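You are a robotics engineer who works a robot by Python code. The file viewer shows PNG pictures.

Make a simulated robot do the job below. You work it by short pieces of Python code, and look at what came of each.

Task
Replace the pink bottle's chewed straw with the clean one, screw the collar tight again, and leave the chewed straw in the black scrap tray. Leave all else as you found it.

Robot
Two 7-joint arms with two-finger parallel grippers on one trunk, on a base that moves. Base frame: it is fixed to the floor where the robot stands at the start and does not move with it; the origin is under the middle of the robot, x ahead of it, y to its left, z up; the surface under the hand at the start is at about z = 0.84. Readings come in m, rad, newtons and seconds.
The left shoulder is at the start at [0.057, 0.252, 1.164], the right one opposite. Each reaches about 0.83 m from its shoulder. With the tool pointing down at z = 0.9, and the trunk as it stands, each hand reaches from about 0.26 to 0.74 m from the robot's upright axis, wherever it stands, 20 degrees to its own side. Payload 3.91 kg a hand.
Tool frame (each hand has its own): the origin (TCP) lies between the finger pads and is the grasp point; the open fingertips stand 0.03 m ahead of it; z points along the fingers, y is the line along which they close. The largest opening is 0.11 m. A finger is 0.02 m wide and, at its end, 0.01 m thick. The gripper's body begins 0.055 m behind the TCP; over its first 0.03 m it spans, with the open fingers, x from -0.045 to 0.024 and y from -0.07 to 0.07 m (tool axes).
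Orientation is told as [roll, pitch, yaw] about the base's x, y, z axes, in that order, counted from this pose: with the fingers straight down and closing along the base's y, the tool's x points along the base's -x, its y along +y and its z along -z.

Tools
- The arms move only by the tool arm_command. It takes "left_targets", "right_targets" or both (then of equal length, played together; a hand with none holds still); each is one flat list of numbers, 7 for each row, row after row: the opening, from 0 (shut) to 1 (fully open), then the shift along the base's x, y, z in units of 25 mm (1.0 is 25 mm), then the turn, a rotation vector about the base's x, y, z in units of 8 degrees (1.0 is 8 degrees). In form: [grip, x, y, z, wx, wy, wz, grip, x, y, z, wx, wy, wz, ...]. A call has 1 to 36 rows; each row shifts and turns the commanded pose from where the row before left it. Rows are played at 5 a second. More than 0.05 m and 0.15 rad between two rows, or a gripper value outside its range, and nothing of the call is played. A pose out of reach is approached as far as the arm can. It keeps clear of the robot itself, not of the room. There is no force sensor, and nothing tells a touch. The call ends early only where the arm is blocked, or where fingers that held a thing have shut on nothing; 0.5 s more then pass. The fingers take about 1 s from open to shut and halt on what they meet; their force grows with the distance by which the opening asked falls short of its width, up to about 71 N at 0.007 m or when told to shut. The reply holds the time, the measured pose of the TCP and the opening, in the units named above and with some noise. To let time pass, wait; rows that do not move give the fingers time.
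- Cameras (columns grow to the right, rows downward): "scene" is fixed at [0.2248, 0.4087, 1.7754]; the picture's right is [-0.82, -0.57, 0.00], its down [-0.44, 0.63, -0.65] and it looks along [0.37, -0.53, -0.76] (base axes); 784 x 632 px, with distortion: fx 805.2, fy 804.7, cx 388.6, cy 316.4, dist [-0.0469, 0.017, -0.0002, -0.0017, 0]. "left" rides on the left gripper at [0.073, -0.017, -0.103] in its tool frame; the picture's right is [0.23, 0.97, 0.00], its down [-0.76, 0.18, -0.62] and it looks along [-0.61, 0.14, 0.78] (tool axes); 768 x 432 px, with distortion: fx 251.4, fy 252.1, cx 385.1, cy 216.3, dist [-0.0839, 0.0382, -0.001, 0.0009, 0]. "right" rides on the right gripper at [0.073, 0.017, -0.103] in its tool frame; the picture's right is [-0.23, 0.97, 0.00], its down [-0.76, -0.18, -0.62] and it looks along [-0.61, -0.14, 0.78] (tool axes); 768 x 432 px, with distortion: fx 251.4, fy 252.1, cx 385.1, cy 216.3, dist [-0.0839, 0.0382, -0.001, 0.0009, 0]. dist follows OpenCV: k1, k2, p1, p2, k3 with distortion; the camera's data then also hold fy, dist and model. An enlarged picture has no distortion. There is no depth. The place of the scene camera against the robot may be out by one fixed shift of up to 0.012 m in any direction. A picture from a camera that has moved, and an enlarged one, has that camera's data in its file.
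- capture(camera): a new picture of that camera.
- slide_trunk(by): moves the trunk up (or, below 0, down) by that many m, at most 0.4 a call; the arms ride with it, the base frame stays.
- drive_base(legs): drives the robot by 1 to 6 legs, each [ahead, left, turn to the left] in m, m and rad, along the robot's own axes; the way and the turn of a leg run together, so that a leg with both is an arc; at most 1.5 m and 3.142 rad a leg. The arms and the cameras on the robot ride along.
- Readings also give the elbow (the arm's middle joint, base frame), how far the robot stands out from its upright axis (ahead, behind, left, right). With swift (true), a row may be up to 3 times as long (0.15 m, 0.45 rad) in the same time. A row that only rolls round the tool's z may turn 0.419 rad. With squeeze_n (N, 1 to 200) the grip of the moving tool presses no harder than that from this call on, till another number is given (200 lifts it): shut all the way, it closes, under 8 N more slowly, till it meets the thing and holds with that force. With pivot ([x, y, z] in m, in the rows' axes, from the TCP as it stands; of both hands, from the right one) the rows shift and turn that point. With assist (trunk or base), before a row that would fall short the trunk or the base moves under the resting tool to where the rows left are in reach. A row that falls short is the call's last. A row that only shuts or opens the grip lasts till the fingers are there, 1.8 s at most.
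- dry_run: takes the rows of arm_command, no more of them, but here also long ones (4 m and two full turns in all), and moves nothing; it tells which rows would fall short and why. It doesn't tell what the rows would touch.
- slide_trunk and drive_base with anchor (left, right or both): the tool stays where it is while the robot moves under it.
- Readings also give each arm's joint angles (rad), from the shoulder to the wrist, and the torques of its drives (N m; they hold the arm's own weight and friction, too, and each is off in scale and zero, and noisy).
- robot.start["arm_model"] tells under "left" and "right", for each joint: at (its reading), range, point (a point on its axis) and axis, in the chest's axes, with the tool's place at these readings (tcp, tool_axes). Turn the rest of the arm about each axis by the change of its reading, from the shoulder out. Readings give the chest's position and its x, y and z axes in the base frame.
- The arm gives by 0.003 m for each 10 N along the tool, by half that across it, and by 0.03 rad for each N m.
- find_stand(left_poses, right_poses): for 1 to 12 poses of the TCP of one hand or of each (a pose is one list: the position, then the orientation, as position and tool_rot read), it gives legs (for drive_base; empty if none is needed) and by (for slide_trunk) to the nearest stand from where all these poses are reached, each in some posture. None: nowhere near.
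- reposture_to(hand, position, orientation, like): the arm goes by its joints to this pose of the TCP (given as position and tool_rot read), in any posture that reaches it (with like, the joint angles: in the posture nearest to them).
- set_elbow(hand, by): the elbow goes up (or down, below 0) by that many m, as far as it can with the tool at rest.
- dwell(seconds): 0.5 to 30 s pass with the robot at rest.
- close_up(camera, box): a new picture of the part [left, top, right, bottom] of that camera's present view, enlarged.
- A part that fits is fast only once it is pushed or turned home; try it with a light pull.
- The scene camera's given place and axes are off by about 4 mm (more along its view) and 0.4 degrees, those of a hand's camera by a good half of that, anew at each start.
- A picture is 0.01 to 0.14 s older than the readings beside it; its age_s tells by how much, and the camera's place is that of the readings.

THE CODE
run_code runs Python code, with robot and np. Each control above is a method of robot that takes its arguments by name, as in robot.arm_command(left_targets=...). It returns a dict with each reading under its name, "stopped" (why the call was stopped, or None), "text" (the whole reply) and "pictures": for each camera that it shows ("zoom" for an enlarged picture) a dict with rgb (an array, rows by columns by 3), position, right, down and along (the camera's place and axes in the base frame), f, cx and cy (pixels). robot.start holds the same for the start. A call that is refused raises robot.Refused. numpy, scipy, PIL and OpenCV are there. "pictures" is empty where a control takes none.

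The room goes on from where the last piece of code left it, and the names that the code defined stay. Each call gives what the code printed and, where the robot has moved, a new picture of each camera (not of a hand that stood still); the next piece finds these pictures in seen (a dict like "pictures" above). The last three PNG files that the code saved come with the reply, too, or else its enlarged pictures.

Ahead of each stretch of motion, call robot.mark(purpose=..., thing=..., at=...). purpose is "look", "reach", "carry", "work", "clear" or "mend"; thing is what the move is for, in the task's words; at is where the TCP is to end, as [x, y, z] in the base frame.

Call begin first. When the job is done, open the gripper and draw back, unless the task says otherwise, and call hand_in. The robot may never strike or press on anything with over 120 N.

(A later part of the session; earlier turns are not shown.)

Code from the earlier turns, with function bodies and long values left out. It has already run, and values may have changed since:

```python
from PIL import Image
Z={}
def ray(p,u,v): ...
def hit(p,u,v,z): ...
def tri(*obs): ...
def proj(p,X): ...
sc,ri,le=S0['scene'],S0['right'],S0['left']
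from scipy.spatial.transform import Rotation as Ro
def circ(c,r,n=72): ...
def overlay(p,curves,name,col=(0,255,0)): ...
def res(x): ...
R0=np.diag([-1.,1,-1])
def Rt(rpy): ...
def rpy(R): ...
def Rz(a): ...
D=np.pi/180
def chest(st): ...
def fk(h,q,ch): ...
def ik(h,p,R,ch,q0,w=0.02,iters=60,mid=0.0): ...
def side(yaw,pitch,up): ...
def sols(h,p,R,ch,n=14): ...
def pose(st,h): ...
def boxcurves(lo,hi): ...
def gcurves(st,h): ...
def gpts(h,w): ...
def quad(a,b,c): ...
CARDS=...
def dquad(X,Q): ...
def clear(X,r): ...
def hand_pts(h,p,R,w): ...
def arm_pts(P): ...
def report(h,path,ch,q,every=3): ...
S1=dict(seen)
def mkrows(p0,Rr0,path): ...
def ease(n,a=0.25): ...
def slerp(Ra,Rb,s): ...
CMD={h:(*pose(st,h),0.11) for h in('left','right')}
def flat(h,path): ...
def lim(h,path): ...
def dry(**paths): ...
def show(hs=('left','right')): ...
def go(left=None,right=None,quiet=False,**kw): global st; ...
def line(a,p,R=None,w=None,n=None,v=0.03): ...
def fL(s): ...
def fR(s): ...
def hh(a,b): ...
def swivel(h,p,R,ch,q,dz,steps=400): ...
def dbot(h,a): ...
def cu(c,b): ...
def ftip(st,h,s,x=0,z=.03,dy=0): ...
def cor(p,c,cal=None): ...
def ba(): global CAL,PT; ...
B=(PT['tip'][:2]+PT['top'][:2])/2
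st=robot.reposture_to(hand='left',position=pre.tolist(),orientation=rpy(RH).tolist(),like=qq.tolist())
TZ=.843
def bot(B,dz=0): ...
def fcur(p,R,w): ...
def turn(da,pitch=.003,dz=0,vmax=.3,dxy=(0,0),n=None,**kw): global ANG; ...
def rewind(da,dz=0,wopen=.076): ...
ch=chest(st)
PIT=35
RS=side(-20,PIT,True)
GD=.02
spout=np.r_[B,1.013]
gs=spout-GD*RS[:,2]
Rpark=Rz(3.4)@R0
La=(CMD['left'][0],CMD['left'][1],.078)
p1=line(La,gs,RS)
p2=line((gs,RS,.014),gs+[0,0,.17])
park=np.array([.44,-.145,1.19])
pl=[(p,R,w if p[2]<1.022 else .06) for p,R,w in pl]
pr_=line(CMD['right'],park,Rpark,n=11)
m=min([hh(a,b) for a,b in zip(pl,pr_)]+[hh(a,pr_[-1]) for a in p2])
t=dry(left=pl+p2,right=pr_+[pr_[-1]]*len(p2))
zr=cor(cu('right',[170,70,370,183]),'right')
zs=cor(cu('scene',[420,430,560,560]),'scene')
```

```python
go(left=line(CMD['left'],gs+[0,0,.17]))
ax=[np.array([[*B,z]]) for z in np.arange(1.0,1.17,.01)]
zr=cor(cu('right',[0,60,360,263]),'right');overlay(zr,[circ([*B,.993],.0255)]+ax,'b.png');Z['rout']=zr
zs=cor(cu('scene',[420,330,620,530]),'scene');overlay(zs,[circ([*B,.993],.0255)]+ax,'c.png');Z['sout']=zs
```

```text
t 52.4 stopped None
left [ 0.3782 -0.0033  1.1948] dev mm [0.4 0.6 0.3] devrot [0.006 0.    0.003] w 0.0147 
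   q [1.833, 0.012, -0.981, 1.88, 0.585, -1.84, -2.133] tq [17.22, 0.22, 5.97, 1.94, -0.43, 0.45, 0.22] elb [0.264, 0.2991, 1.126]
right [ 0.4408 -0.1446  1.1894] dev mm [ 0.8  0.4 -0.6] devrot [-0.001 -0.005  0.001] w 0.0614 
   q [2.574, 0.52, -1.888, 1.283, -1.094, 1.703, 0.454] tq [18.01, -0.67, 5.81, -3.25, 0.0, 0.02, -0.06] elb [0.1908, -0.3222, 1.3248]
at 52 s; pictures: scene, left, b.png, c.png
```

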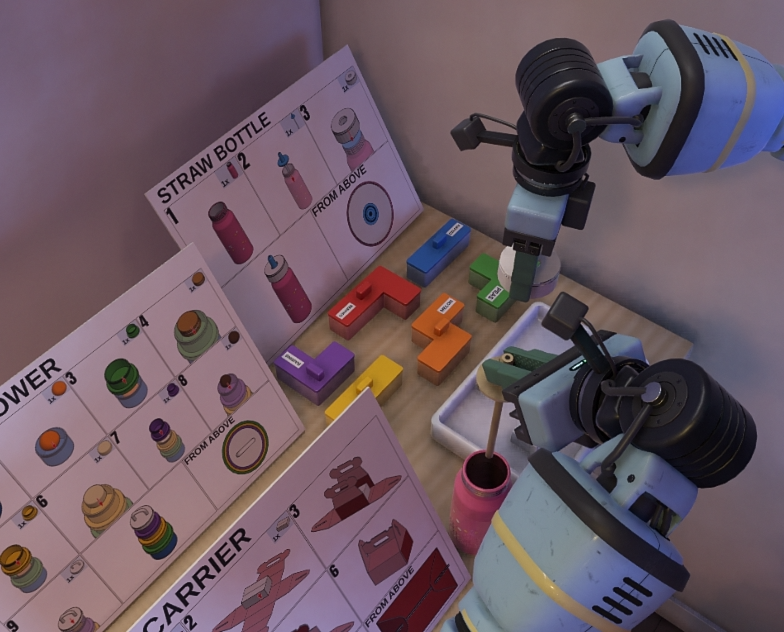

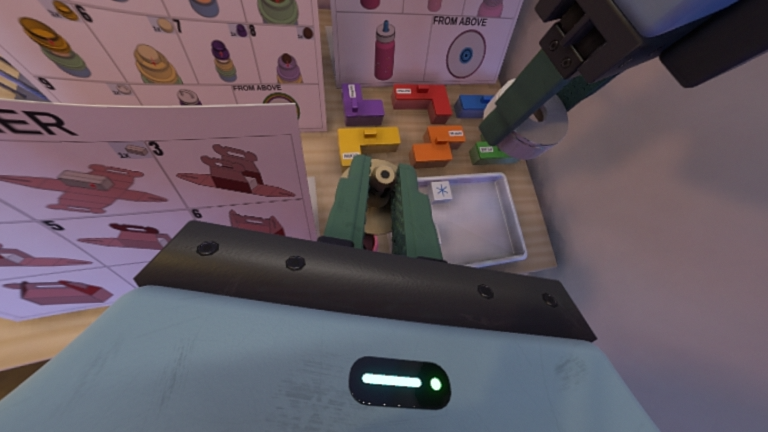

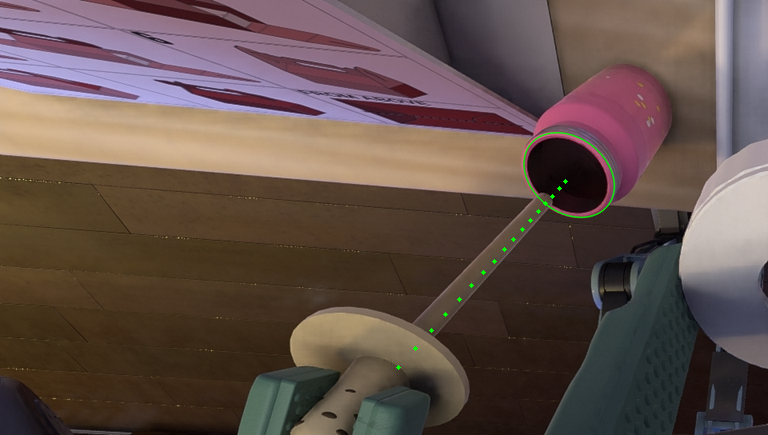

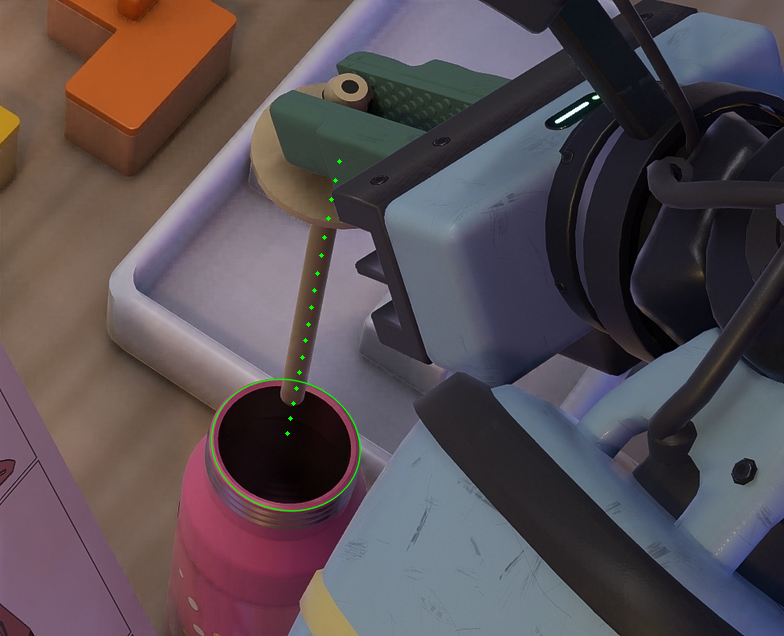

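```python
pl_,Rl_=pose(st,'left')
end,r=tri((Z['rout'],546,197),(Z['sout'],292,397));print('tube end',end,r)
tipw=hit(Z['sout'],350,86,1.197);print(tipw)
S_tip=Rl_.T@(tipw-pl_);S_end=Rl_.T@(end-pl_);print(S_tip,S_end)
def straw_pts(p,R):
    s=np.linspace(0,1,12)[:,None];X=S_tip+(S_end-S_tip)*s;r=np.full(12,.005);r[2]=.026
    return p+X@R.T,r
lc=cor(le,'left');z2=cor(Z['l2'],'left')
for z in (.865,.875): print([hit(z2,u,v,z) for u,v in((507,112),(621,143),(275,368),(168,346))])
ch=chest(st);DRV=np.array([.225,.43,0]);ch2=(ch[0]+DRV,ch[1])
RP=Rz(-.05)@Ro.from_rotvec([0,-26*D,0]).as_matrix()@R0
ready=np.array([.39,.53,1.19])
q0=np.array(st['left_joint angles']);q1,e,P=ik('left',ready,RP,ch,[2.2,.9,-1.4,1.5,1.3,-1.6,.6]);print(q1,e,P[3])
L0=CMD['left']
pl=[(L0[0]+(ready-L0[0])*s,fk('left',q0+(q1-q0)*s,ch)[1] if s<1-1e-9 else RP,0) for s in ease(26,.15)]
print(lim('left',pl));qq=report('left',pl,ch,q0,5)
print(np.array([min(clear(*straw_pts(p,R)).values()) for p,R,w in pl]).round(3));print(np.array([hh(a,CMD['right']) for a in pl]).round(3))
print(dry(left=pl))
pt=np.array([.76,1.01,.872])-GD*RP[:,2]
report('left',line((ready+DRV,RP,0),pt),ch2,qq,5)
pc=np.array([.76,.47,1.01])-GD*RS[:,2]
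report('left',line((pc,RS,.04),pc+[0,0,.17]),ch2,q0,5);print([round(float(hh(a,(park+DRV,Rpark,.06))),3) for a in line((pc,RS,.04),pc+[0,0,.26])])
```

```text
tube end [ 0.394  -0.0084  1.0248] [0.0005019224913436517, 0.0005019224913435752]
[ 0.3936 -0.0085  1.197 ]
[ 0.0111 -0.0003  0.012 ] [-0.1295  0.0003  0.1113]
[array([0.7226, 0.9813, 0.865 ]), array([0.7276, 1.0626, 0.865 ]), array([0.9443, 1.052 , 0.865 ]), array([0.9393, 0.966 , 0.865 ])]
[array([0.7166, 0.963 , 0.875 ]), array([0.7215, 1.0425, 0.875 ]), array([0.9332, 1.0321, 0.875 ]), array([0.9283, 0.9481, 0.875 ])]
[ 2.2489  1.2615 -1.2838  1.6845  1.5434 -1.6688  0.3692] 7.762775212058369e-06 [0.0579 0.6291 1.2047]
(26, np.float64(0.0242), np.float64(0.172))
0 [ 0.378 -0.001  1.194] [ 1.83  0.02 -0.97  1.89  0.59 -1.85 -2.12] e0.000 elb [0.27 0.3  1.13] lunch 0.139 | arm lunch 0.165
5 [0.38  0.094 1.194] [ 1.85  0.2  -0.92  2.    0.74 -2.   -1.65] e0.000 elb [0.27 0.37 1.14] lunch 0.135 | arm lunch 0.174
10 [0.383 0.215 1.193] [ 1.95  0.53 -0.95  2.06  1.03 -2.01 -0.98] e0.000 elb [0.23 0.47 1.17] lunch 0.137 | arm lunch 0.222
15 [0.386 0.336 1.192] [ 1.91  0.81 -0.85  2.02  1.18 -2.01 -0.44] e0.000 elb [0.18 0.55 1.16] lunch 0.140 | arm lunch 0.269
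20 [0.388 0.456 1.191] [ 1.79  1.02 -0.66  1.86  1.27 -1.98  0.05] e0.000 elb [0.13 0.59 1.15] lunch 0.143 | arm lunch 0.289
25 [0.39 0.53 1.19] [ 1.73  1.11 -0.56  1.68  1.32 -1.93  0.33] e0.000 elb [0.1  0.61 1.15] lunch 0.158 | arm lunch 0.303
[0.077 0.076 0.075 0.075 0.076 0.078 0.08  0.081 0.08  0.077 0.073 0.069 0.063 0.056 0.049 0.042 0.035 0.028 0.025 0.028 0.033 0.037 0.044 0.061
 0.074 0.079]
[0.062 0.065 0.072 0.086 0.107 0.127 0.142 0.158 0.177 0.197 0.22  0.245 0.272 0.302 0.335 0.367 0.384 0.397 0.411 0.428 0.449 0.473 0.497 0.516
 0.528 0.532]
every row is in reach
0 [0.617 0.961 1.186] [ 1.72  1.11 -0.56  1.68  1.32 -1.92  0.33] e0.000 elb [0.32 1.04 1.14] table 0.312 | arm table 0.228
5 [0.665 0.979 1.08 ] [ 1.49  1.12 -0.61  1.6   1.23 -1.64  0.24] e0.000 elb [0.31 1.04 1.11] table 0.206 | arm table 0.192
10 [0.725 1.001 0.947] [ 1.36  0.97 -0.69  1.3   1.11 -1.34  0.07] e0.000 elb [0.34 1.02 1.06] table 0.072 | arm table 0.145
14 [0.751 1.01  0.89 ] [ 1.36  0.86 -0.71  1.07  1.08 -1.21 -0.04] e0.000 elb [0.36 0.99 1.05] table 0.016 | arm table 0.128
0 [0.745 0.476 1.029] [ 1.57  0.2  -1.1   1.59  0.43 -1.26 -2.3 ] e0.000 elb [0.47 0.79 1.04] tower 0.034 | arm lunch 0.074
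5 [0.745 0.476 1.163] [ 1.81  0.15 -0.98  1.53  0.62 -1.44 -2.39] e0.000 elb [0.49 0.77 1.12] tower 0.093 | arm lunch 0.131
7 [0.745 0.476 1.191] [ 1.86  0.13 -0.96  1.5   0.65 -1.47 -2.41] e0.000 elb [0.49 0.77 1.14] tower 0.109 | arm lunch 0.150
[0.122, 0.115, 0.106, 0.098, 0.089, 0.075, 0.067, 0.067, 0.066, 0.067, 0.068, 0.069]
at 52 s; pictures: scene
```

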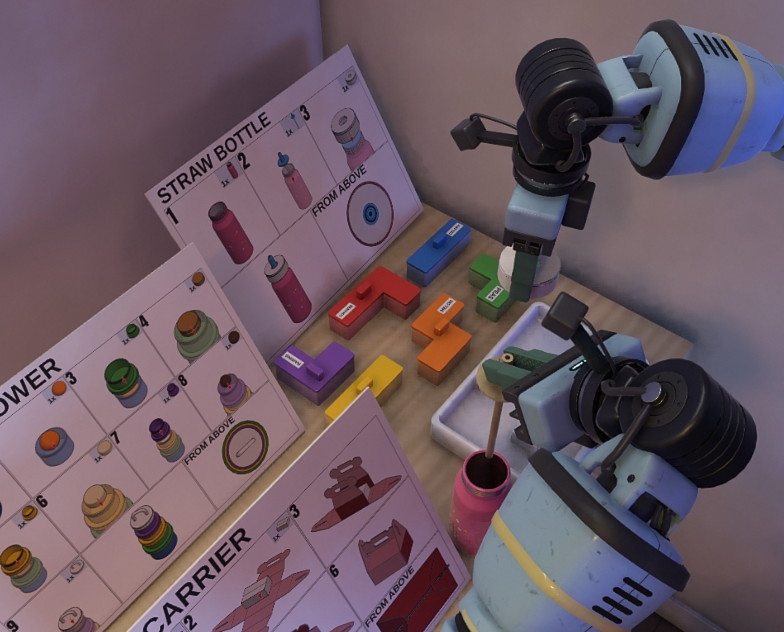

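```python
ready=np.array([.40,.54,1.16]);q1,e,P=ik('left',ready,RP,ch,q1)
pl=[(L0[0]+(ready-L0[0])*np.array([s,1-(1-s)**1.5,s**3]),fk('left',q0+(q1-q0)*s,ch)[1] if s<1-1e-9 else RP,0) for s in ease(30,.1)]
print(lim('left',pl));qq=report('left',pl,ch,q0,5)
m=np.array([min(clear(*straw_pts(p,R)).values()) for p,R,w in pl]);print(m.round(3))
md=[min(clear(*straw_pts(ready+DRV*s,RP)).values()) for s in np.linspace(0,1,10)];print(np.round(md,3))
t=dry(left=pl);print(t)
if m.min()>.035 and t.startswith('every') and lim('left',pl)[2]<.15:
    robot.mark(purpose='carry',thing='chewed straw to the black scrap tray',at=(ready+DRV).tolist())
    go(left=pl)
```

```text
(30, np.float64(0.0291), np.float64(0.143))
0 [0.378 0.001 1.194] [ 1.83  0.02 -0.97  1.89  0.59 -1.85 -2.12] e0.000 elb [0.27 0.3  1.13] lunch 0.139 | arm lunch 0.164
5 [0.382 0.126 1.194] [ 1.8   0.28 -0.84  2.06  0.75 -2.01 -1.77] e0.000 elb [0.26 0.39 1.12] lunch 0.136 | arm lunch 0.172
10 [0.386 0.256 1.193] [ 1.82  0.61 -0.77  2.12  0.99 -2.01 -1.31] e0.000 elb [0.22 0.49 1.14] lunch 0.137 | arm lunch 0.220
15 [0.39  0.369 1.189] [ 1.75  0.84 -0.64  2.04  1.1  -2.01 -0.93] e0.000 elb [0.17 0.56 1.13] lunch 0.138 | arm table 0.251
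20 [0.394 0.46  1.181] [ 1.65  0.96 -0.5   1.9   1.13 -2.01 -0.52] e0.000 elb [0.13 0.59 1.12] lunch 0.133 | arm table 0.263
25 [0.398 0.525 1.169] [ 1.56  1.   -0.36  1.73  1.14 -2.   -0.05] e0.000 elb [0.12 0.6  1.11] lunch 0.141 | arm table 0.264
29 [0.4  0.54 1.16] [ 1.51  0.99 -0.29  1.68  1.14 -2.    0.24] e0.000 elb [0.12 0.6  1.1 ] lunch 0.142 | arm table 0.258
[0.076 0.072 0.07  0.071 0.075 0.079 0.081 0.082 0.083 0.082 0.08  0.077 0.074 0.069 0.064 0.058 0.051 0.044 0.037 0.03  0.023 0.016 0.012 0.013
 0.016 0.03  0.051 0.067 0.075 0.078]
[0.078 0.126 0.17  0.21  0.254 0.269 0.269 0.269 0.269 0.269]
every row is in reach
at 52 s; pictures: scene
```

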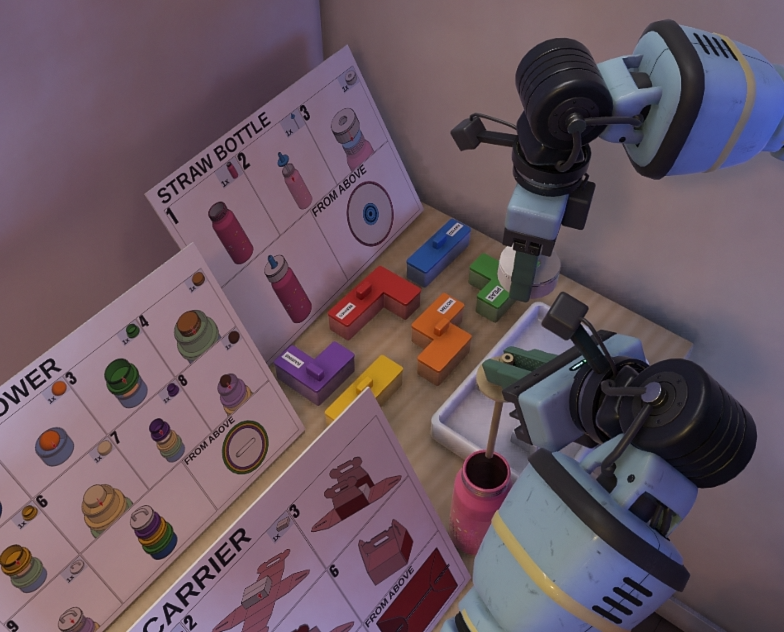

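```python
for rd,ex in (([.40,.54,1.20],1.3),([.38,.55,1.20],1.3),([.38,.55,1.21],1.0),([.37,.56,1.19],1.5)):
    ready=np.array(rd);q1,e,P=ik('left',ready,RP,ch,q1)
    pl=[(L0[0]+(ready-L0[0])*np.array([s,1-(1-s)**ex,s]),fk('left',q0+(q1-q0)*s,ch)[1] if s<1-1e-9 else RP,0) for s in ease(30,.1)]
    m=np.array([min(clear(*straw_pts(p,R)).values()) for p,R,w in pl]);print(rd,m.min().round(3),lim('left',pl));report('left',pl,ch,q0,10)
print(np.array([p+R@S_end for p,R,w in pl[::3]]))
```

```text
[0.4, 0.54, 1.2] 0.028 (30, np.float64(0.0256), np.float64(0.141))
0 [0.378 0.001 1.195] [ 1.83  0.02 -0.97  1.89  0.59 -1.85 -2.12] e0.000 elb [0.27 0.3  1.13] lunch 0.139 | arm lunch 0.164
10 [0.386 0.23  1.196] [ 1.9   0.56 -0.87  2.09  1.   -2.01 -1.23] e0.000 elb [0.23 0.48 1.16] lunch 0.138 | arm lunch 0.220
20 [0.394 0.437 1.198] [ 1.8   0.95 -0.66  1.89  1.18 -2.01 -0.43] e0.000 elb [0.14 0.58 1.15] lunch 0.141 | arm table 0.280
29 [0.4  0.54 1.2 ] [ 1.72  1.03 -0.47  1.61  1.23 -2.    0.26] e0.000 elb [0.12 0.6  1.14] lunch 0.160 | arm table 0.288
[0.38, 0.55, 1.2] 0.037 (30, np.float64(0.0261), np.float64(0.141))
0 [0.378 0.001 1.195] [ 1.83  0.02 -0.97  1.89  0.59 -1.85 -2.12] e0.000 elb [0.27 0.3  1.13] lunch 0.139 | arm lunch 0.164
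10 [0.379 0.235 1.196] [ 1.91  0.59 -0.88  2.11  1.02 -2.01 -1.21] e0.000 elb [0.23 0.49 1.16] lunch 0.144 | arm lunch 0.225
20 [0.379 0.445 1.198] [ 1.8   1.   -0.65  1.94  1.22 -2.   -0.41] e0.000 elb [0.13 0.59 1.15] lunch 0.154 | arm table 0.288
29 [0.38 0.55 1.2 ] [ 1.7   1.11 -0.47  1.66  1.3  -1.98  0.27] e0.000 elb [0.1  0.61 1.14] lunch 0.179 | arm table 0.304
[0.38, 0.55, 1.21] 0.041 (30, np.float64(0.0205), np.float64(0.141))
0 [ 0.378 -0.     1.195] [ 1.83  0.02 -0.97  1.89  0.59 -1.85 -2.12] e0.000 elb [0.27 0.3  1.13] lunch 0.139 | arm lunch 0.165
10 [0.379 0.191 1.2  ] [ 1.99  0.48 -0.98  2.06  1.02 -2.01 -1.12] e0.000 elb [0.24 0.45 1.18] lunch 0.144 | arm lunch 0.220
20 [0.379 0.396 1.206] [ 1.94  0.94 -0.82  1.96  1.27 -2.   -0.26] e0.000 elb [0.15 0.58 1.17] lunch 0.155 | arm lunch 0.297
29 [0.38 0.55 1.21] [ 1.84  1.16 -0.65  1.64  1.37 -1.93  0.29] e0.000 elb [0.09 0.62 1.16] lunch 0.184 | arm table 0.326
[0.37, 0.56, 1.19] 0.036 (30, np.float64(0.0301), np.float64(0.142))
0 [0.378 0.001 1.194] [ 1.83  0.02 -0.97  1.89  0.59 -1.85 -2.12] e0.000 elb [0.27 0.3  1.13] lunch 0.139 | arm lunch 0.164
10 [0.375 0.266 1.193] [ 1.85  0.66 -0.81  2.15  1.03 -2.01 -1.27] e0.000 elb [0.21 0.51 1.15] lunch 0.146 | arm lunch 0.234
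20 [0.372 0.477 1.191] [ 1.68  1.05 -0.52  1.93  1.2  -2.01 -0.51] e0.000 elb [0.11 0.6  1.13] lunch 0.159 | arm table 0.286
29 [0.37 0.56 1.19] [ 1.59  1.11 -0.34  1.69  1.27 -2.01  0.25] e0.000 elb [0.09 0.61 1.13] lunch 0.187 | arm table 0.295
[[ 0.3925 -0.005   1.0244]
 [ 0.3798  0.0483  1.025 ]
 [ 0.373   0.1075  1.0309]
 [ 0.3792  0.1599  1.0424]
 [ 0.3984  0.2109  1.0591]
 [ 0.4282  0.2658  1.0798]
 [ 0.4633  0.3283  1.1023]
 [ 0.4971  0.3989  1.1235]
 [ 0.5226  0.4738  1.1395]
 [ 0.5343  0.5396  1.1465]]
at 52 s; pictures: none, as the robot has not moved
```

```python
robot.mark(purpose='carry',thing='chewed straw to the black scrap tray',at=[.603,.586,1.195])
RS2=side(-20,28,True)
pl=line(CMD['left'],CMD['left'][0]+[0,.16,0],RS2,v=.04)
report('left',pl,ch,q0,3);print(np.array([min(clear(*straw_pts(p,R)).values()) for p,R,w in pl]).round(3))
go(left=pl)
if np.linalg.norm(pose(st,'left')[0]-CMD['left'][0])<.004:
    pb={h:pose(st,h) for h in CMD}
    st=robot.drive_base(legs=[[0.01,0.39,0],[0.212,0.04,0]])
    print(st['text'])
    for h in CMD: CMD[h]=(*pose(st,h),CMD[h][2])
```

```text
0 [0.378 0.008 1.194] [ 1.82  0.04 -0.97  1.92  0.59 -1.84 -2.13] e0.000 elb [0.27 0.31 1.12] lunch 0.137 | arm lunch 0.164
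3 [0.378 0.11  1.194] [ 1.72  0.33 -0.85  2.18  0.64 -1.8  -2.2 ] e0.000 elb [0.25 0.41 1.1 ] lunch 0.138 | arm lunch 0.168
5 [0.378 0.156 1.194] [ 1.67  0.46 -0.78  2.26  0.68 -1.75 -2.24] e0.000 elb [0.23 0.45 1.09] lunch 0.140 | arm lunch 0.180
[0.071 0.057 0.054 0.053 0.051 0.051]
t 54.3 stopped None
left [0.3774 0.1562 1.1936] dev mm [-0.4  0.1 -0.9] devrot [ 0.003  0.    -0.001] w 0.0147 
   q [1.67, 0.463, -0.778, 2.264, 0.681, -1.752, -2.244] tq [15.43, 1.29, 5.29, 1.2, -0.36, 0.56, 0.2] elb [0.2315, 0.4533, 1.0863]
right [ 0.4407 -0.1447  1.1894] dev mm [ 0.7  0.3 -0.6] devrot [-0.001 -0.005  0.001] w 0.0614 
   q [2.576, 0.52, -1.888, 1.283, -1.094, 1.703, 0.454] tq [17.49, -1.37, 5.68, -3.24, -0.03, -0.04, -0.02] elb [0.1954, -0.3204, 1.3251]
t: 60.1
left_position: [0.5988, 0.5852, 1.1951]
left_tool_rot: [-0.006, 1.081, 2.786]
left_gripper_width: 0.0147
left_joint angles: [1.67, 0.461, -0.778, 2.264, 0.681, -1.752, -2.244]
left_joint torques: [15.99, 1.19, 5.28, 1.14, -0.43, 0.44, 0.24]
left_elbow: [0.4565, 0.8774, 1.0867]
right_position: [0.662, 0.2844, 1.1886]
right_tool_rot: [-0.002, 0.005, -2.883]
right_gripper_width: 0.0614
right_joint angles: [2.574, 0.52, -1.888, 1.279, -1.091, 1.705, 0.452]
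right_joint torques: [17.96, -1.26, 5.52, -2.93, -0.05, -0.08, 0.0]
right_elbow: [0.4139, 0.1078, 1.3232]
trunk travel left (down, up): [-0.425, 0.089]
robot x, y, heading: [0.0978, 0.4987, 0.002]
stands out: [0.662, 0.28, 0.457, 0.47]
chest position: [0.1394, 0.4985, 1.1724]
chest axes: [[0.9132, -0.0017, -0.4075], [0.0018, 1.0, 0.0], [0.4075, -0.0008, 0.9132]]
at 60 s; pictures: scene, right, left
```

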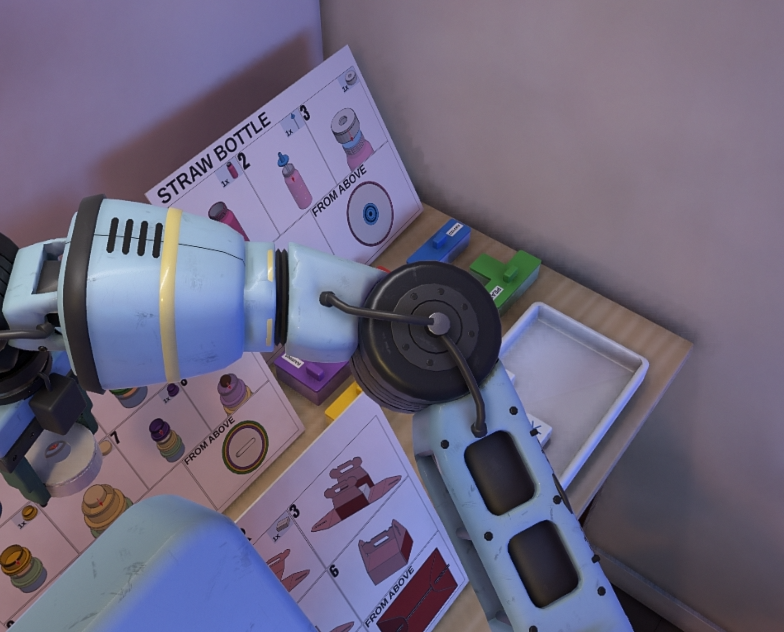

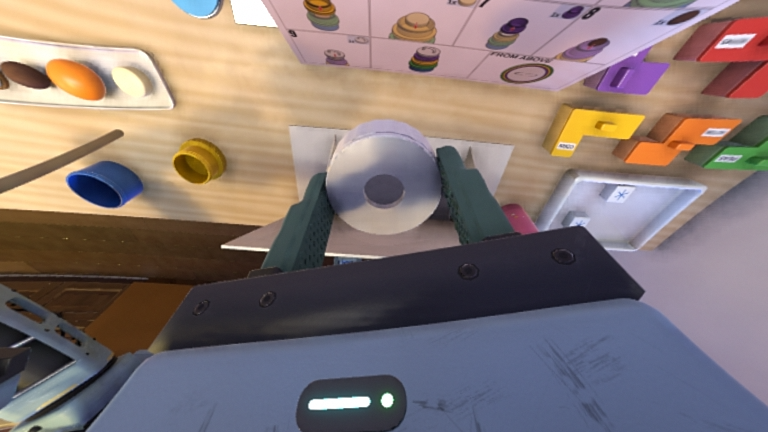

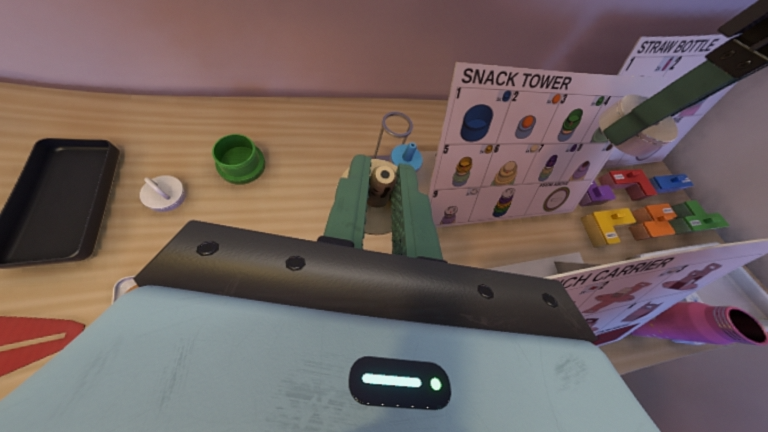

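```python
S4=dict(seen);ST4=st
Z['l8']=cor(cu('left',[330,95,490,185]),'left')
Z['l9']=cor(cu('left',[0,120,280,278]),'left')
Z['r9']=cor(cu('right',[140,0,320,101]),'right')
```

```text
at 60 s; pictures: 112_zoom.png, 113_zoom.png, 114_zoom.png
```

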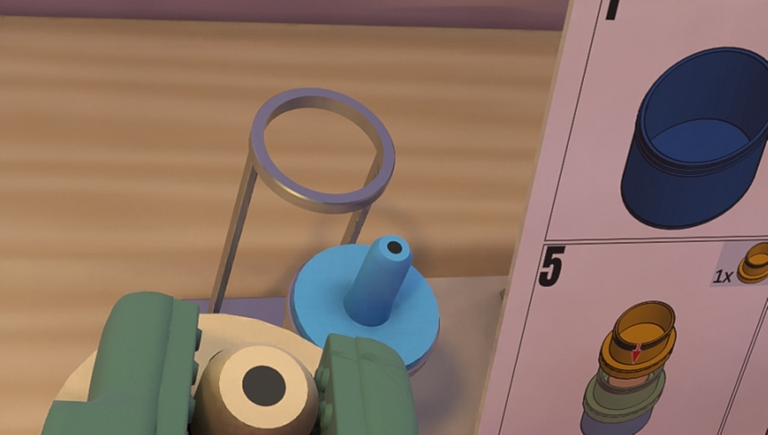

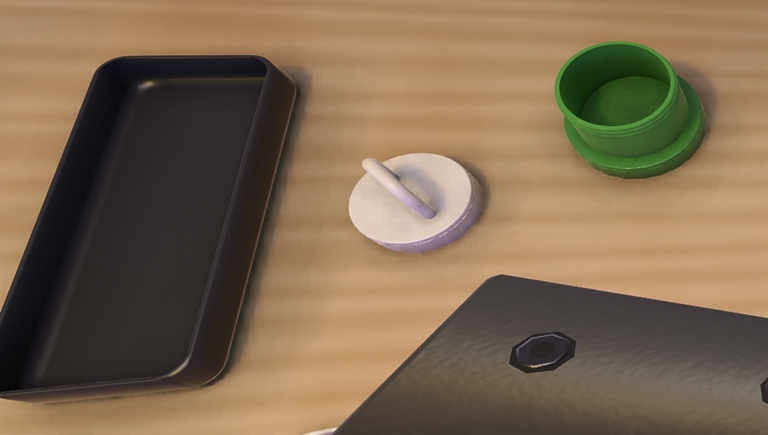

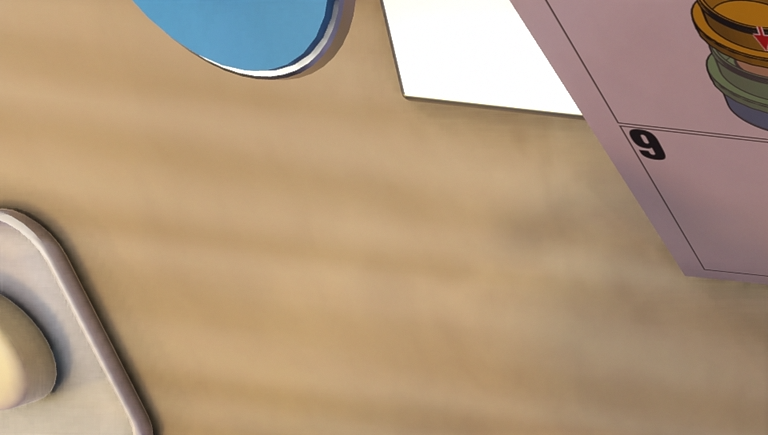

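```python
r1=cor(Z['r1'],'right')
CT,r=tri((r1,500.5,247.5),(Z['l8'],395,247));print('clean tip',CT,r)
print('disc',tri((r1,438,199),(Z['l8'],366,307)))
print('ring2',tri((r1,360,264),(Z['l8'],322,146)))
lf=cor(S4['left'],'left')
print('tower TL',hit(lf,455,62,1.102),'BL',hit(lf,424,225,.847),hit(Z['r9'],686,275,.847))
for a,b in (((507,112),(186,384)),((168,346),(276,53)),((275,368),(99,56))): print(tri((z2,*a),(Z['l9'],*b)))
for z in (.865,.87): print([hit(Z['l9'],u,v,z) for u,v in((186,384),(276,53),(99,56),(0,312),(0,394))])
print('bottom edge',hit(Z['l9'],222,375,.843),hit(Z['l9'],297,90,.843))
```

```text
clean tip [0.7588 0.467  1.0243] [3.958959049375173e-05, 3.958959049373765e-05]
disc (array([0.7592, 0.4671, 0.9926]), [0.00018619882094410967, 0.00018619882094403592])
ring2 (array([0.8278, 0.464 , 0.9893]), [0.0017821769277658662, 0.0017821769277655683])
tower TL [0.8358 0.4053 1.102 ] BL [0.6892 0.4059 0.847 ] [0.6786 0.4148 0.847 ]
(array([0.7162, 0.9604, 0.8765]), [0.0004327396272864044, 0.0004327396272862351])
(array([0.9287, 0.9446, 0.8783]), [0.002816539181884354, 0.0028165391818840754])
(array([0.9364, 1.034 , 0.8752]), [0.002390488920514748, 0.0023904889205149235])
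[array([0.721 , 0.9694, 0.865 ]), array([0.9442, 0.9555, 0.865 ]), array([0.9487, 1.0447, 0.865 ]), array([0.7784, 1.0553, 0.865 ]), array([0.7311, 1.0456, 0.865 ])]
[array([0.7191, 0.9655, 0.87  ]), array([0.9398, 0.9517, 0.87  ]), array([0.9442, 1.0399, 0.87  ]), array([0.7758, 1.0503, 0.87  ]), array([0.7291, 1.0408, 0.87  ])]
bottom edge [0.7316 0.971  0.843 ] [0.9311 0.9571 0.843 ]
at 60 s; pictures: none, as the robot has not moved
```

```python
ch=chest(st);q0=np.array(st['left_joint angles']);L0=CMD['left']
CARDS['tower']=quad([.66,.0,TZ],[.683,.414,TZ],[.814,-.009,1.102])
S_mid=S_tip+(S_end-S_tip)*.0325/.172
place=np.array([.7785,1.003,.8725])-RP@S_mid
print(place,place+RP@S_tip,place+RP@S_end)
over=place+[-.015,0,.075]
q1,e,P=ik('left',over,RP,ch,[1.6,.9,-1.0,1.3,1.2,-1.3,0]);print(q1,e,P[3])
pl=[(L0[0]+(over-L0[0])*np.array([s,1-(1-s)**1.3,s]),fk('left',q0+(q1-q0)*s,ch)[1] if s<1-1e-9 else RP,0) for s in ease(30,.1)]
print(lim('left',pl));qq=report('left',pl,ch,q0,3)
print(np.array([p+R@S_end for p,R,w in pl[::3]]))
print(dry(left=pl))
```

```text
[0.7512 1.0046 0.8934] [0.7464 1.0045 0.8777] [0.9162 0.9966 0.8501]
[ 1.5698  1.0063 -0.9515  1.2223  1.2381 -1.2782  0.0771] 1.4115185021557142e-06 [0.347  1.0182 1.099 ]
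(30, np.float64(0.022), np.float64(0.137))
0 [0.6   0.589 1.194] [ 1.66  0.47 -0.77  2.27  0.69 -1.76 -2.23] e0.000 elb [0.46 0.88 1.09] lunch 0.126 | arm table 0.168
3 [0.612 0.635 1.174] [ 1.56  0.54 -0.65  2.25  0.75 -1.78 -2.1 ] e0.000 elb [0.44 0.9  1.06] lunch 0.150 | arm table 0.146
6 [0.627 0.693 1.149] [ 1.45  0.6  -0.5   2.2   0.81 -1.8  -1.92] e0.000 elb [0.41 0.93 1.04] lunch 0.191 | arm table 0.123
9 [0.642 0.748 1.124] [ 1.34  0.64 -0.37  2.12  0.84 -1.82 -1.73] e0.000 elb [0.39 0.94 1.02] lunch 0.245 | arm table 0.104
12 [0.657 0.801 1.099] [ 1.27  0.66 -0.26  2.01  0.84 -1.84 -1.54] e0.000 elb [0.38 0.95 1.01] table 0.224 | arm table 0.090
15 [0.673 0.85  1.073] [ 1.21  0.65 -0.16  1.88  0.8  -1.85 -1.34] e0.000 elb [0.37 0.95 1.  ] table 0.200 | arm table 0.080
18 [0.688 0.897 1.048] [ 1.19  0.62 -0.07  1.73  0.74 -1.86 -1.13] e0.000 elb [0.37 0.94 0.99] table 0.173 | arm table 0.073
21 [0.703 0.939 1.023] [ 1.2   0.59 -0.    1.57  0.65 -1.84 -0.9 ] e0.000 elb [0.37 0.94 0.99] table 0.147 | arm table 0.071
24 [0.718 0.975 0.998] [ 1.23  0.55  0.07  1.41  0.55 -1.8  -0.65] e0.000 elb [0.38 0.93 0.99] table 0.122 | arm table 0.073
27 [0.733 1.001 0.974] [ 1.27  0.51  0.13  1.25  0.44 -1.74 -0.39] e0.000 elb [0.39 0.92 1.  ] table 0.099 | arm table 0.077
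29 [0.736 1.005 0.968] [ 1.27  0.5   0.14  1.22  0.41 -1.72 -0.32] e0.000 elb [0.4  0.91 1.  ] table 0.094 | arm table 0.078
[[0.633  0.5741 1.0268]
 [0.6246 0.5967 1.0082]
 [0.6247 0.6212 0.9939]
 [0.6402 0.6448 0.9877]
 [0.6718 0.6731 0.986 ]
 [0.7168 0.7113 0.9848]
 [0.7697 0.763  0.9805]
 [0.8229 0.8289 0.9705]
 [0.8681 0.9059 0.9535]
 [0.8969 0.9809 0.9312]]
every row is in reach
at 60 s; pictures: scene
```

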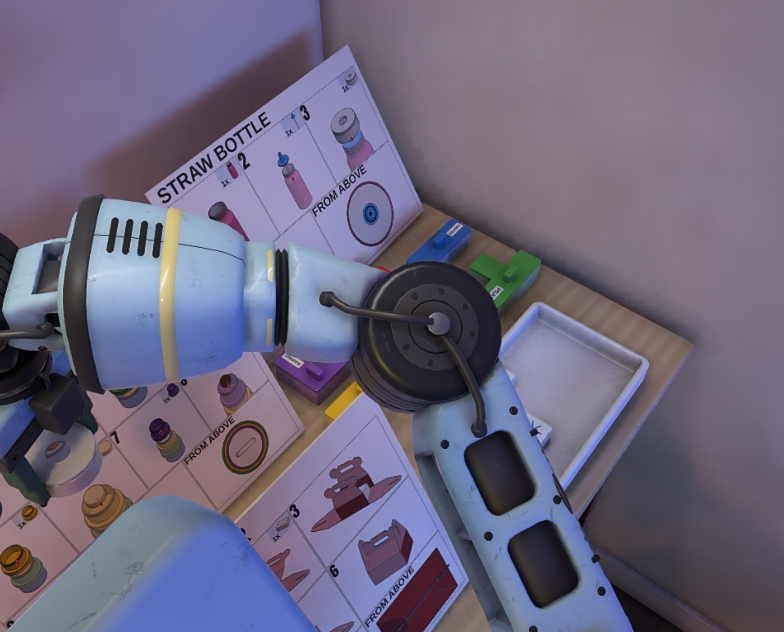

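```python
rf=cor(S4['right'],'right');print('blue cup',tri((rf,95,189),(cor(S1['left'],'left'),662,187)),'yellow',tri((rf,196,164),(cor(S1['left'],'left'),552,185)))
def swtw(Ra,Rb,s,s2=None,bul=(0,0,0)):
    # swing the tool axis and roll about it separately
    za,zb=Ra[:,2],Rb[:,2];ax=np.cross(za,zb);an=np.arctan2(np.linalg.norm(ax),za@zb);ax=ax/max(1e-9,np.linalg.norm(ax))
    M=(Ro.from_rotvec(ax*an).as_matrix()@Ra).T@Rb;tw=np.arctan2(M[1,0],M[0,0])
    s2=s if s2 is None else s2
    return Ro.from_rotvec(np.array(bul)*np.sin(np.pi*s)).as_matrix()@Ro.from_rotvec(ax*an*s2).as_matrix()@Ra@Rz(tw*s)
for name,f,ez in (('swtw',lambda s:swtw(L0[1],RP,s),1),('swtw early',lambda s:swtw(L0[1],RP,s,1-(1-s)**2),1),('swtw late',lambda s:swtw(L0[1],RP,s,s*s),1),('slerp',lambda s:slerp(L0[1],RP,s),1)):
    pl=[(L0[0]+(over-L0[0])*np.array([s,s,s**ez]),f(s),0) for s in ease(27,.1)]
    print(name,lim('left',pl));qq=report('left',pl+line(pl[-1],place),ch,q0,6)
```

```text
blue cup (array([0.4621, 0.8479, 0.888 ]), [0.001747433284451858, 0.001747433284452136]) yellow (array([0.5143, 0.6397, 0.8741]), [0.004121189249524322, 0.004121189249524262])
swtw (27, np.float64(0.0204), np.float64(0.123))
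0 [0.6   0.588 1.193] [ 1.67  0.48 -0.78  2.27  0.69 -1.75 -2.27] e0.000 elb [0.45 0.88 1.09] lunch 0.126 | arm table 0.170
6 [0.631 0.683 1.142] [ 1.65  0.83 -0.85  2.21  0.91 -1.49 -3.  ] e0.000 elb [0.39 0.98 1.1 ] lunch 0.190 | arm table 0.185
12 [0.665 0.786 1.086] [ 2.97  0.8  -2.57  2.23  0.92 -0.74 -3.  ] e0.077 elb [0.32 0.98 1.35] table 0.214 | arm table 0.291
18 [0.699 0.89  1.031] [ 2.97  0.34 -2.57  2.21  0.98 -0.86 -3.  ] e0.285 elb [0.32 0.96 1.37] table 0.155 | arm table 0.291
24 [0.732 0.992 0.975] [ 2.97  0.12 -2.57  2.42  0.98 -1.03 -3.  ] e0.493 elb [0.35 0.87 1.41] table 0.101 | arm lunch 0.261
30 [0.751 1.005 0.893] [ 1.91  0.99 -1.77  1.13 -1.57  0.85 -3.  ] e0.009 elb [0.36 1.01 1.14] table 0.019 | arm table 0.176
swtw early (27, np.float64(0.0204), np.float64(0.129))
0 [0.6   0.588 1.193] [ 1.67  0.48 -0.78  2.27  0.7  -1.75 -2.27] e0.000 elb [0.46 0.88 1.09] lunch 0.126 | arm table 0.171
6 [0.631 0.683 1.142] [ 1.74  0.8  -0.89  2.15  1.01 -1.59 -3.  ] e0.000 elb [0.4  0.97 1.12] lunch 0.190 | arm table 0.202
12 [0.665 0.786 1.086] [ 2.97  0.71 -2.57  2.22  1.06 -0.79 -3.  ] e0.096 elb [0.33 0.95 1.37] table 0.213 | arm table 0.291
18 [0.699 0.89  1.031] [ 2.97  0.27 -2.57  2.23  1.08 -0.87 -3.  ] e0.295 elb [0.33 0.94 1.38] table 0.154 | arm table 0.291
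24 [0.732 0.992 0.975] [ 2.97  0.06 -2.57  2.48  1.04 -1.   -3.  ] e0.488 elb [0.36 0.84 1.42] table 0.101 | arm lunch 0.249
30 [0.751 1.005 0.893] [ 1.91  0.99 -1.77  1.13 -1.57  0.85 -3.  ] e0.009 elb [0.36 1.01 1.14] table 0.019 | arm table 0.176
swtw late (27, np.float64(0.0204), np.float64(0.129))
0 [0.6   0.588 1.193] [ 1.67  0.48 -0.78  2.27  0.69 -1.74 -2.27] e0.000 elb [0.45 0.88 1.09] lunch 0.125 | arm table 0.170
6 [0.631 0.683 1.142] [ 1.58  0.87 -0.82  2.27  0.82 -1.38 -2.99] e0.000 elb [0.38 0.99 1.09] lunch 0.191 | arm table 0.173
12 [0.665 0.786 1.086] [ 2.82  0.94 -2.57  2.15  0.61 -0.57 -3.  ] e0.037 elb [0.32 1.01 1.3 ] table 0.215 | arm table 0.291
18 [0.699 0.89  1.031] [ 2.75  1.07 -2.57  1.78 -1.63  0.52 -1.69] e0.000 elb [0.3  1.03 1.27] table 0.156 | arm table 0.287
24 [0.732 0.992 0.975] [ 2.47  0.97 -2.43  1.3  -1.22  0.73 -2.94] e0.000 elb [0.35 1.01 1.24] table 0.101 | arm table 0.259
30 [0.751 1.005 0.893] [ 1.91  0.99 -1.77  1.13 -1.57  0.85 -3.  ] e0.009 elb [0.36 1.01 1.14] table 0.019 | arm table 0.176
slerp (27, np.float64(0.0204), np.float64(0.12))
0 [0.6   0.588 1.193] [ 1.66  0.48 -0.77  2.27  0.69 -1.74 -2.27] e0.000 elb [0.45 0.88 1.09] lunch 0.126 | arm table 0.169
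6 [0.631 0.683 1.142] [ 1.97  1.04 -1.25  2.17  1.18 -1.03 -3.  ] e0.000 elb [0.35 1.02 1.17] lunch 0.206 | arm table 0.251
12 [0.665 0.786 1.086] [ 2.97  0.86 -2.57  2.24  0.92 -0.54 -3.  ] e0.121 elb [0.31 0.99 1.34] table 0.212 | arm table 0.291
18 [0.699 0.89  1.031] [ 2.97  0.4  -2.57  2.17  0.92 -0.64 -3.  ] e0.312 elb [0.32 0.98 1.35] table 0.155 | arm table 0.291
24 [0.732 0.992 0.975] [ 2.97  0.19 -2.57  2.38  0.91 -1.01 -3.  ] e0.504 elb [0.35 0.89 1.4 ] table 0.100 | arm lunch 0.273
30 [0.751 1.005 0.893] [ 1.91  0.99 -1.77  1.13 -1.57  0.85 -3.  ] e0.009 elb [0.36 1.01 1.14] table 0.019 | arm table 0.176
at 60 s; pictures: none, as the robot has not moved
```

```python
def swtw(Ra,Rb,s,s2=None,sign=1,bul=(0,0,0)):
    za,zb=Ra[:,2],Rb[:,2];ax=np.cross(za,zb);an=np.arctan2(np.linalg.norm(ax),za@zb);ax=ax/max(1e-9,np.linalg.norm(ax))
    M=(Ro.from_rotvec(ax*an).as_matrix()@Ra).T@Rb;tw=np.arctan2(M[1,0],M[0,0])
    if tw*sign<0: tw+=sign*2*np.pi
    s2=s if s2 is None else s2
    return Ro.from_rotvec(np.array(bul)*np.sin(np.pi*s)).as_matrix()@Ro.from_rotvec(ax*an*s2).as_matrix()@Ra@Rz(tw*s)
sw=swivel('left',L0[0],L0[1],ch,q0,1,60);qup=[x for x,P in sw if P[3][2]>1.19][0];print(qup)
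for name,f,qs in (('swtw',lambda s:swtw(L0[1],RP,s),q0),('swtw up',lambda s:swtw(L0[1],RP,s),qup),('joint up',lambda s:fk('left',qup+(q1-qup)*s,ch)[1],qup),('joint',lambda s:fk('left',q0+(q1-q0)*s,ch)[1],q0)):
    pl=[(L0[0]+(over-L0[0])*np.array([s,s,s**1.5]),f(s),0) for s in ease(28,.1)]
    print(name,lim('left',pl));qq=report('left',pl+line(pl[-1],place),ch,qs,6)
```

```text
[ 2.0461  0.6761 -1.1959  2.2678  0.853  -1.4715 -1.9518]
swtw (28, np.float64(0.0217), np.float64(0.118))
0 [0.6   0.588 1.195] [ 1.67  0.47 -0.78  2.27  0.69 -1.75 -2.26] e0.000 elb [0.46 0.88 1.09] lunch 0.126 | arm table 0.171
6 [0.629 0.678 1.171] [ 1.7   0.78 -0.79  2.19  0.95 -1.57 -2.99] e0.000 elb [0.41 0.97 1.11] lunch 0.196 | arm table 0.193
12 [0.662 0.778 1.124] [ 2.97  0.8  -2.57  2.18  0.93 -0.69 -3.  ] e0.064 elb [0.32 0.98 1.35] table 0.252 | arm table 0.291
18 [0.695 0.878 1.063] [ 2.97  0.41 -2.57  2.17  0.95 -0.82 -3.  ] e0.260 elb [0.32 0.98 1.35] table 0.187 | arm table 0.291
24 [0.727 0.978 0.99 ] [ 2.97  0.18 -2.57  2.36  0.94 -1.01 -3.  ] e0.466 elb [0.35 0.9  1.4 ] table 0.115 | arm lunch 0.275
30 [0.749 1.005 0.906] [ 1.93  1.   -1.77  1.15 -1.57  0.88 -3.  ] e0.007 elb [0.36 1.02 1.15] table 0.032 | arm table 0.187
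31 [0.751 1.005 0.893] [ 1.91  0.99 -1.77  1.13 -1.57  0.85 -3.  ] e0.009 elb [0.36 1.01 1.14] table 0.019 | arm table 0.176
swtw up (28, np.float64(0.0217), np.float64(0.118))
0 [0.6   0.588 1.195] [ 2.05  0.69 -1.2   2.27  0.86 -1.47 -1.98] e0.000 elb [0.43 0.94 1.19] lunch 0.126 | arm lunch 0.256
6 [0.629 0.678 1.171] [ 2.1   0.94 -1.29  2.19  1.07 -1.29 -2.81] e0.000 elb [0.38 1.   1.2 ] lunch 0.196 | arm table 0.270
12 [0.662 0.778 1.124] [ 2.97  0.8  -2.57  2.18  0.93 -0.69 -3.  ] e0.064 elb [0.32 0.98 1.35] table 0.252 | arm table 0.291
18 [0.695 0.878 1.063] [ 2.97  0.41 -2.57  2.17  0.95 -0.82 -3.  ] e0.260 elb [0.32 0.98 1.35] table 0.187 | arm table 0.291
24 [0.727 0.978 0.99 ] [ 2.97  0.18 -2.57  2.36  0.94 -1.01 -3.  ] e0.466 elb [0.35 0.9  1.4 ] table 0.115 | arm lunch 0.275
30 [0.749 1.005 0.906] [ 1.93  1.   -1.77  1.15 -1.57  0.88 -3.  ] e0.007 elb [0.36 1.02 1.15] table 0.032 | arm table 0.187
31 [0.751 1.005 0.893] [ 1.91  0.99 -1.77  1.13 -1.57  0.85 -3.  ] e0.009 elb [0.36 1.01 1.14] table 0.019 | arm table 0.176
joint up (28, np.float64(0.0217), np.float64(0.136))
0 [0.6   0.588 1.195] [ 2.04  0.68 -1.19  2.27  0.86 -1.47 -1.94] e0.000 elb [0.43 0.94 1.19] lunch 0.126 | arm lunch 0.256
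6 [0.629 0.678 1.171] [ 1.9   0.85 -1.04  2.19  0.99 -1.5  -1.49] e0.000 elb [0.4  0.98 1.16] lunch 0.192 | arm table 0.239
12 [0.662 0.778 1.124] [ 1.73  0.99 -0.93  2.02  1.09 -1.47 -0.99] e0.000 elb [0.36 1.02 1.13] table 0.252 | arm table 0.211
18 [0.695 0.878 1.063] [ 1.58  1.06 -0.86  1.76  1.15 -1.41 -0.5 ] e0.000 elb [0.33 1.03 1.11] table 0.187 | arm table 0.192
24 [0.727 0.978 0.99 ] [ 1.49  1.01 -0.81  1.36  1.17 -1.35 -0.05] e0.000 elb [0.34 1.02 1.09] table 0.115 | arm table 0.171
30 [0.749 1.005 0.906] [ 1.42  0.91 -0.82  1.11  1.14 -1.21  0.01] e0.000 elb [0.36 1.   1.06] table 0.032 | arm table 0.144
31 [0.751 1.005 0.893] [ 1.41  0.89 -0.83  1.08  1.14 -1.18 -0.01] e0.000 elb [0.36 0.99 1.06] table 0.019 | arm table 0.139
joint (28, np.float64(0.0217), np.float64(0.146))
0 [0.6   0.588 1.195] [ 1.67  0.47 -0.77  2.26  0.69 -1.76 -2.23] e0.000 elb [0.46 0.88 1.09] lunch 0.126 | arm table 0.169
6 [0.629 0.678 1.171] [ 1.53  0.53 -0.51  2.15  0.81 -1.89 -1.86] e0.000 elb [0.43 0.9  1.06] lunch 0.192 | arm table 0.137
12 [0.662 0.778 1.124] [ 1.37  0.55 -0.27  1.97  0.78 -1.96 -1.42] e0.000 elb [0.41 0.92 1.02] table 0.250 | arm table 0.102
18 [0.695 0.878 1.063] [ 1.26  0.53 -0.06  1.71  0.64 -1.95 -0.97] e0.000 elb [0.39 0.92 0.99] table 0.187 | arm table 0.077
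24 [0.727 0.978 0.99 ] [ 1.26  0.48  0.13  1.35  0.43 -1.8  -0.49] e0.000 elb [0.4  0.91 0.99] table 0.115 | arm table 0.072
30 [0.749 1.005 0.906] [ 1.23  0.44  0.18  1.11  0.36 -1.57 -0.38] e0.000 elb [0.39 0.9  0.98] table 0.032 | arm table 0.061
31 [0.751 1.005 0.893] [ 1.22  0.44  0.18  1.08  0.36 -1.53 -0.39] e0.000 elb [0.39 0.9  0.98] table 0.019 | arm table 0.060
at 60 s; pictures: none, as the robot has not moved
```

```python
for name,f in (('swtw',lambda s:swtw(L0[1],RP,s,sign=-1)),('swtw late',lambda s:swtw(L0[1],RP,s,s*s,sign=-1)),('bulge',lambda s:swtw(L0[1],RP,s,sign=-1,bul=(-.15,0,0))),('joint up',lambda s:fk('left',qup+(q1-qup)*s,ch)[1])):
    pl=[(L0[0]+(over-L0[0])*np.array([s,s,s**1.3]),f(s),0) for s in ease(26,.1)]
    print(name,lim('left',pl));qq=report('left',pl+line(pl[-1],place),ch,q0,6)
```

```text
swtw (26, np.float64(0.0224), np.float64(0.146))
0 [0.6   0.589 1.195] [ 1.66  0.47 -0.76  2.27  0.69 -1.76 -2.23] e0.000 elb [0.46 0.88 1.09] lunch 0.126 | arm table 0.168
6 [0.632 0.688 1.159] [ 1.42  0.54 -0.44  2.19  0.77 -1.81 -1.77] e0.000 elb [0.42 0.91 1.03] lunch 0.201 | arm table 0.112
12 [0.667 0.795 1.103] [ 1.23  0.54 -0.15  2.    0.75 -1.86 -1.29] e0.000 elb [0.39 0.92 0.99] table 0.231 | arm table 0.069
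18 [0.703 0.902 1.038] [ 1.18  0.48  0.06  1.68  0.59 -1.86 -0.83] e0.000 elb [0.38 0.91 0.97] table 0.162 | arm table 0.054
24 [0.735 1.001 0.971] [ 1.28  0.45  0.19  1.24  0.36 -1.75 -0.38] e0.000 elb [0.4  0.9  0.99] table 0.096 | arm table 0.074
29 [0.751 1.005 0.893] [ 1.23  0.42  0.2   1.08  0.34 -1.54 -0.4 ] e0.000 elb [0.4  0.89 0.98] table 0.019 | arm table 0.059
swtw late (26, np.float64(0.0224), np.float64(0.152))
0 [0.6   0.589 1.195] [ 1.66  0.47 -0.76  2.27  0.68 -1.75 -2.23] e0.000 elb [0.46 0.88 1.09] lunch 0.126 | arm table 0.167
6 [0.632 0.688 1.159] [ 1.34  0.57 -0.41  2.25  0.72 -1.68 -1.78] e0.000 elb [0.4  0.92 1.01] lunch 0.202 | arm table 0.095
12 [0.667 0.795 1.103] [ 1.12  0.54 -0.07  2.07  0.75 -1.69 -1.32] e0.000 elb [0.37 0.92 0.96] table 0.233 | arm table 0.047
18 [0.703 0.902 1.038] [ 1.12  0.47  0.13  1.73  0.63 -1.77 -0.86] e0.000 elb [0.37 0.9  0.96] table 0.163 | arm table 0.039
24 [0.735 1.001 0.971] [ 1.27  0.45  0.2   1.24  0.36 -1.74 -0.39] e0.000 elb [0.4  0.9  0.99] table 0.096 | arm table 0.074
29 [0.751 1.005 0.893] [ 1.23  0.42  0.2   1.08  0.33 -1.54 -0.41] e0.000 elb [0.4  0.89 0.98] table 0.019 | arm table 0.059
bulge (26, np.float64(0.0224), np.float64(0.161))
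0 [0.6   0.589 1.195] [ 1.66  0.47 -0.76  2.27  0.69 -1.76 -2.23] e0.000 elb [0.46 0.88 1.09] lunch 0.126 | arm table 0.168
6 [0.632 0.688 1.159] [ 1.37  0.54 -0.38  2.2   0.8  -1.76 -1.73] e0.000 elb [0.41 0.91 1.02] lunch 0.209 | arm table 0.100
12 [0.667 0.795 1.103] [ 1.19  0.51 -0.07  1.99  0.82 -1.81 -1.25] e0.000 elb [0.38 0.91 0.98] table 0.231 | arm table 0.059
18 [0.703 0.902 1.038] [ 1.18  0.48  0.1   1.66  0.66 -1.85 -0.8 ] e0.000 elb [0.38 0.91 0.97] table 0.162 | arm table 0.054
24 [0.735 1.001 0.971] [ 1.27  0.47  0.17  1.24  0.39 -1.74 -0.36] e0.000 elb [0.4  0.91 0.99] table 0.096 | arm table 0.075
29 [0.751 1.005 0.893] [ 1.22  0.44  0.17  1.08  0.36 -1.53 -0.39] e0.000 elb [0.39 0.9  0.98] table 0.019 | arm table 0.060
joint up (26, np.float64(0.0224), np.float64(0.146))
0 [0.6   0.589 1.195] [ 1.66  0.47 -0.77  2.27  0.69 -1.76 -2.23] e0.000 elb [0.46 0.88 1.09] lunch 0.126 | arm table 0.168
6 [0.632 0.688 1.159] [ 1.45  0.53 -0.48  2.19  0.73 -1.86 -1.76] e0.000 elb [0.42 0.91 1.04] lunch 0.196 | arm table 0.119
12 [0.667 0.795 1.103] [ 1.26  0.53 -0.2   2.    0.68 -1.91 -1.28] e0.000 elb [0.39 0.91 0.99] table 0.231 | arm table 0.075
18 [0.703 0.902 1.038] [ 1.2   0.47  0.04  1.68  0.53 -1.89 -0.84] e0.000 elb [0.39 0.9  0.97] table 0.162 | arm table 0.056
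24 [0.735 1.001 0.971] [ 1.28  0.44  0.21  1.24  0.33 -1.75 -0.4 ] e0.000 elb [0.4  0.9  0.99] table 0.096 | arm table 0.074
29 [0.751 1.005 0.893] [ 1.23  0.41  0.22  1.08  0.32 -1.54 -0.42] e0.000 elb [0.4  0.89 0.98] table 0.019 | arm table 0.059
at 60 s; pictures: none, as the robot has not moved
```

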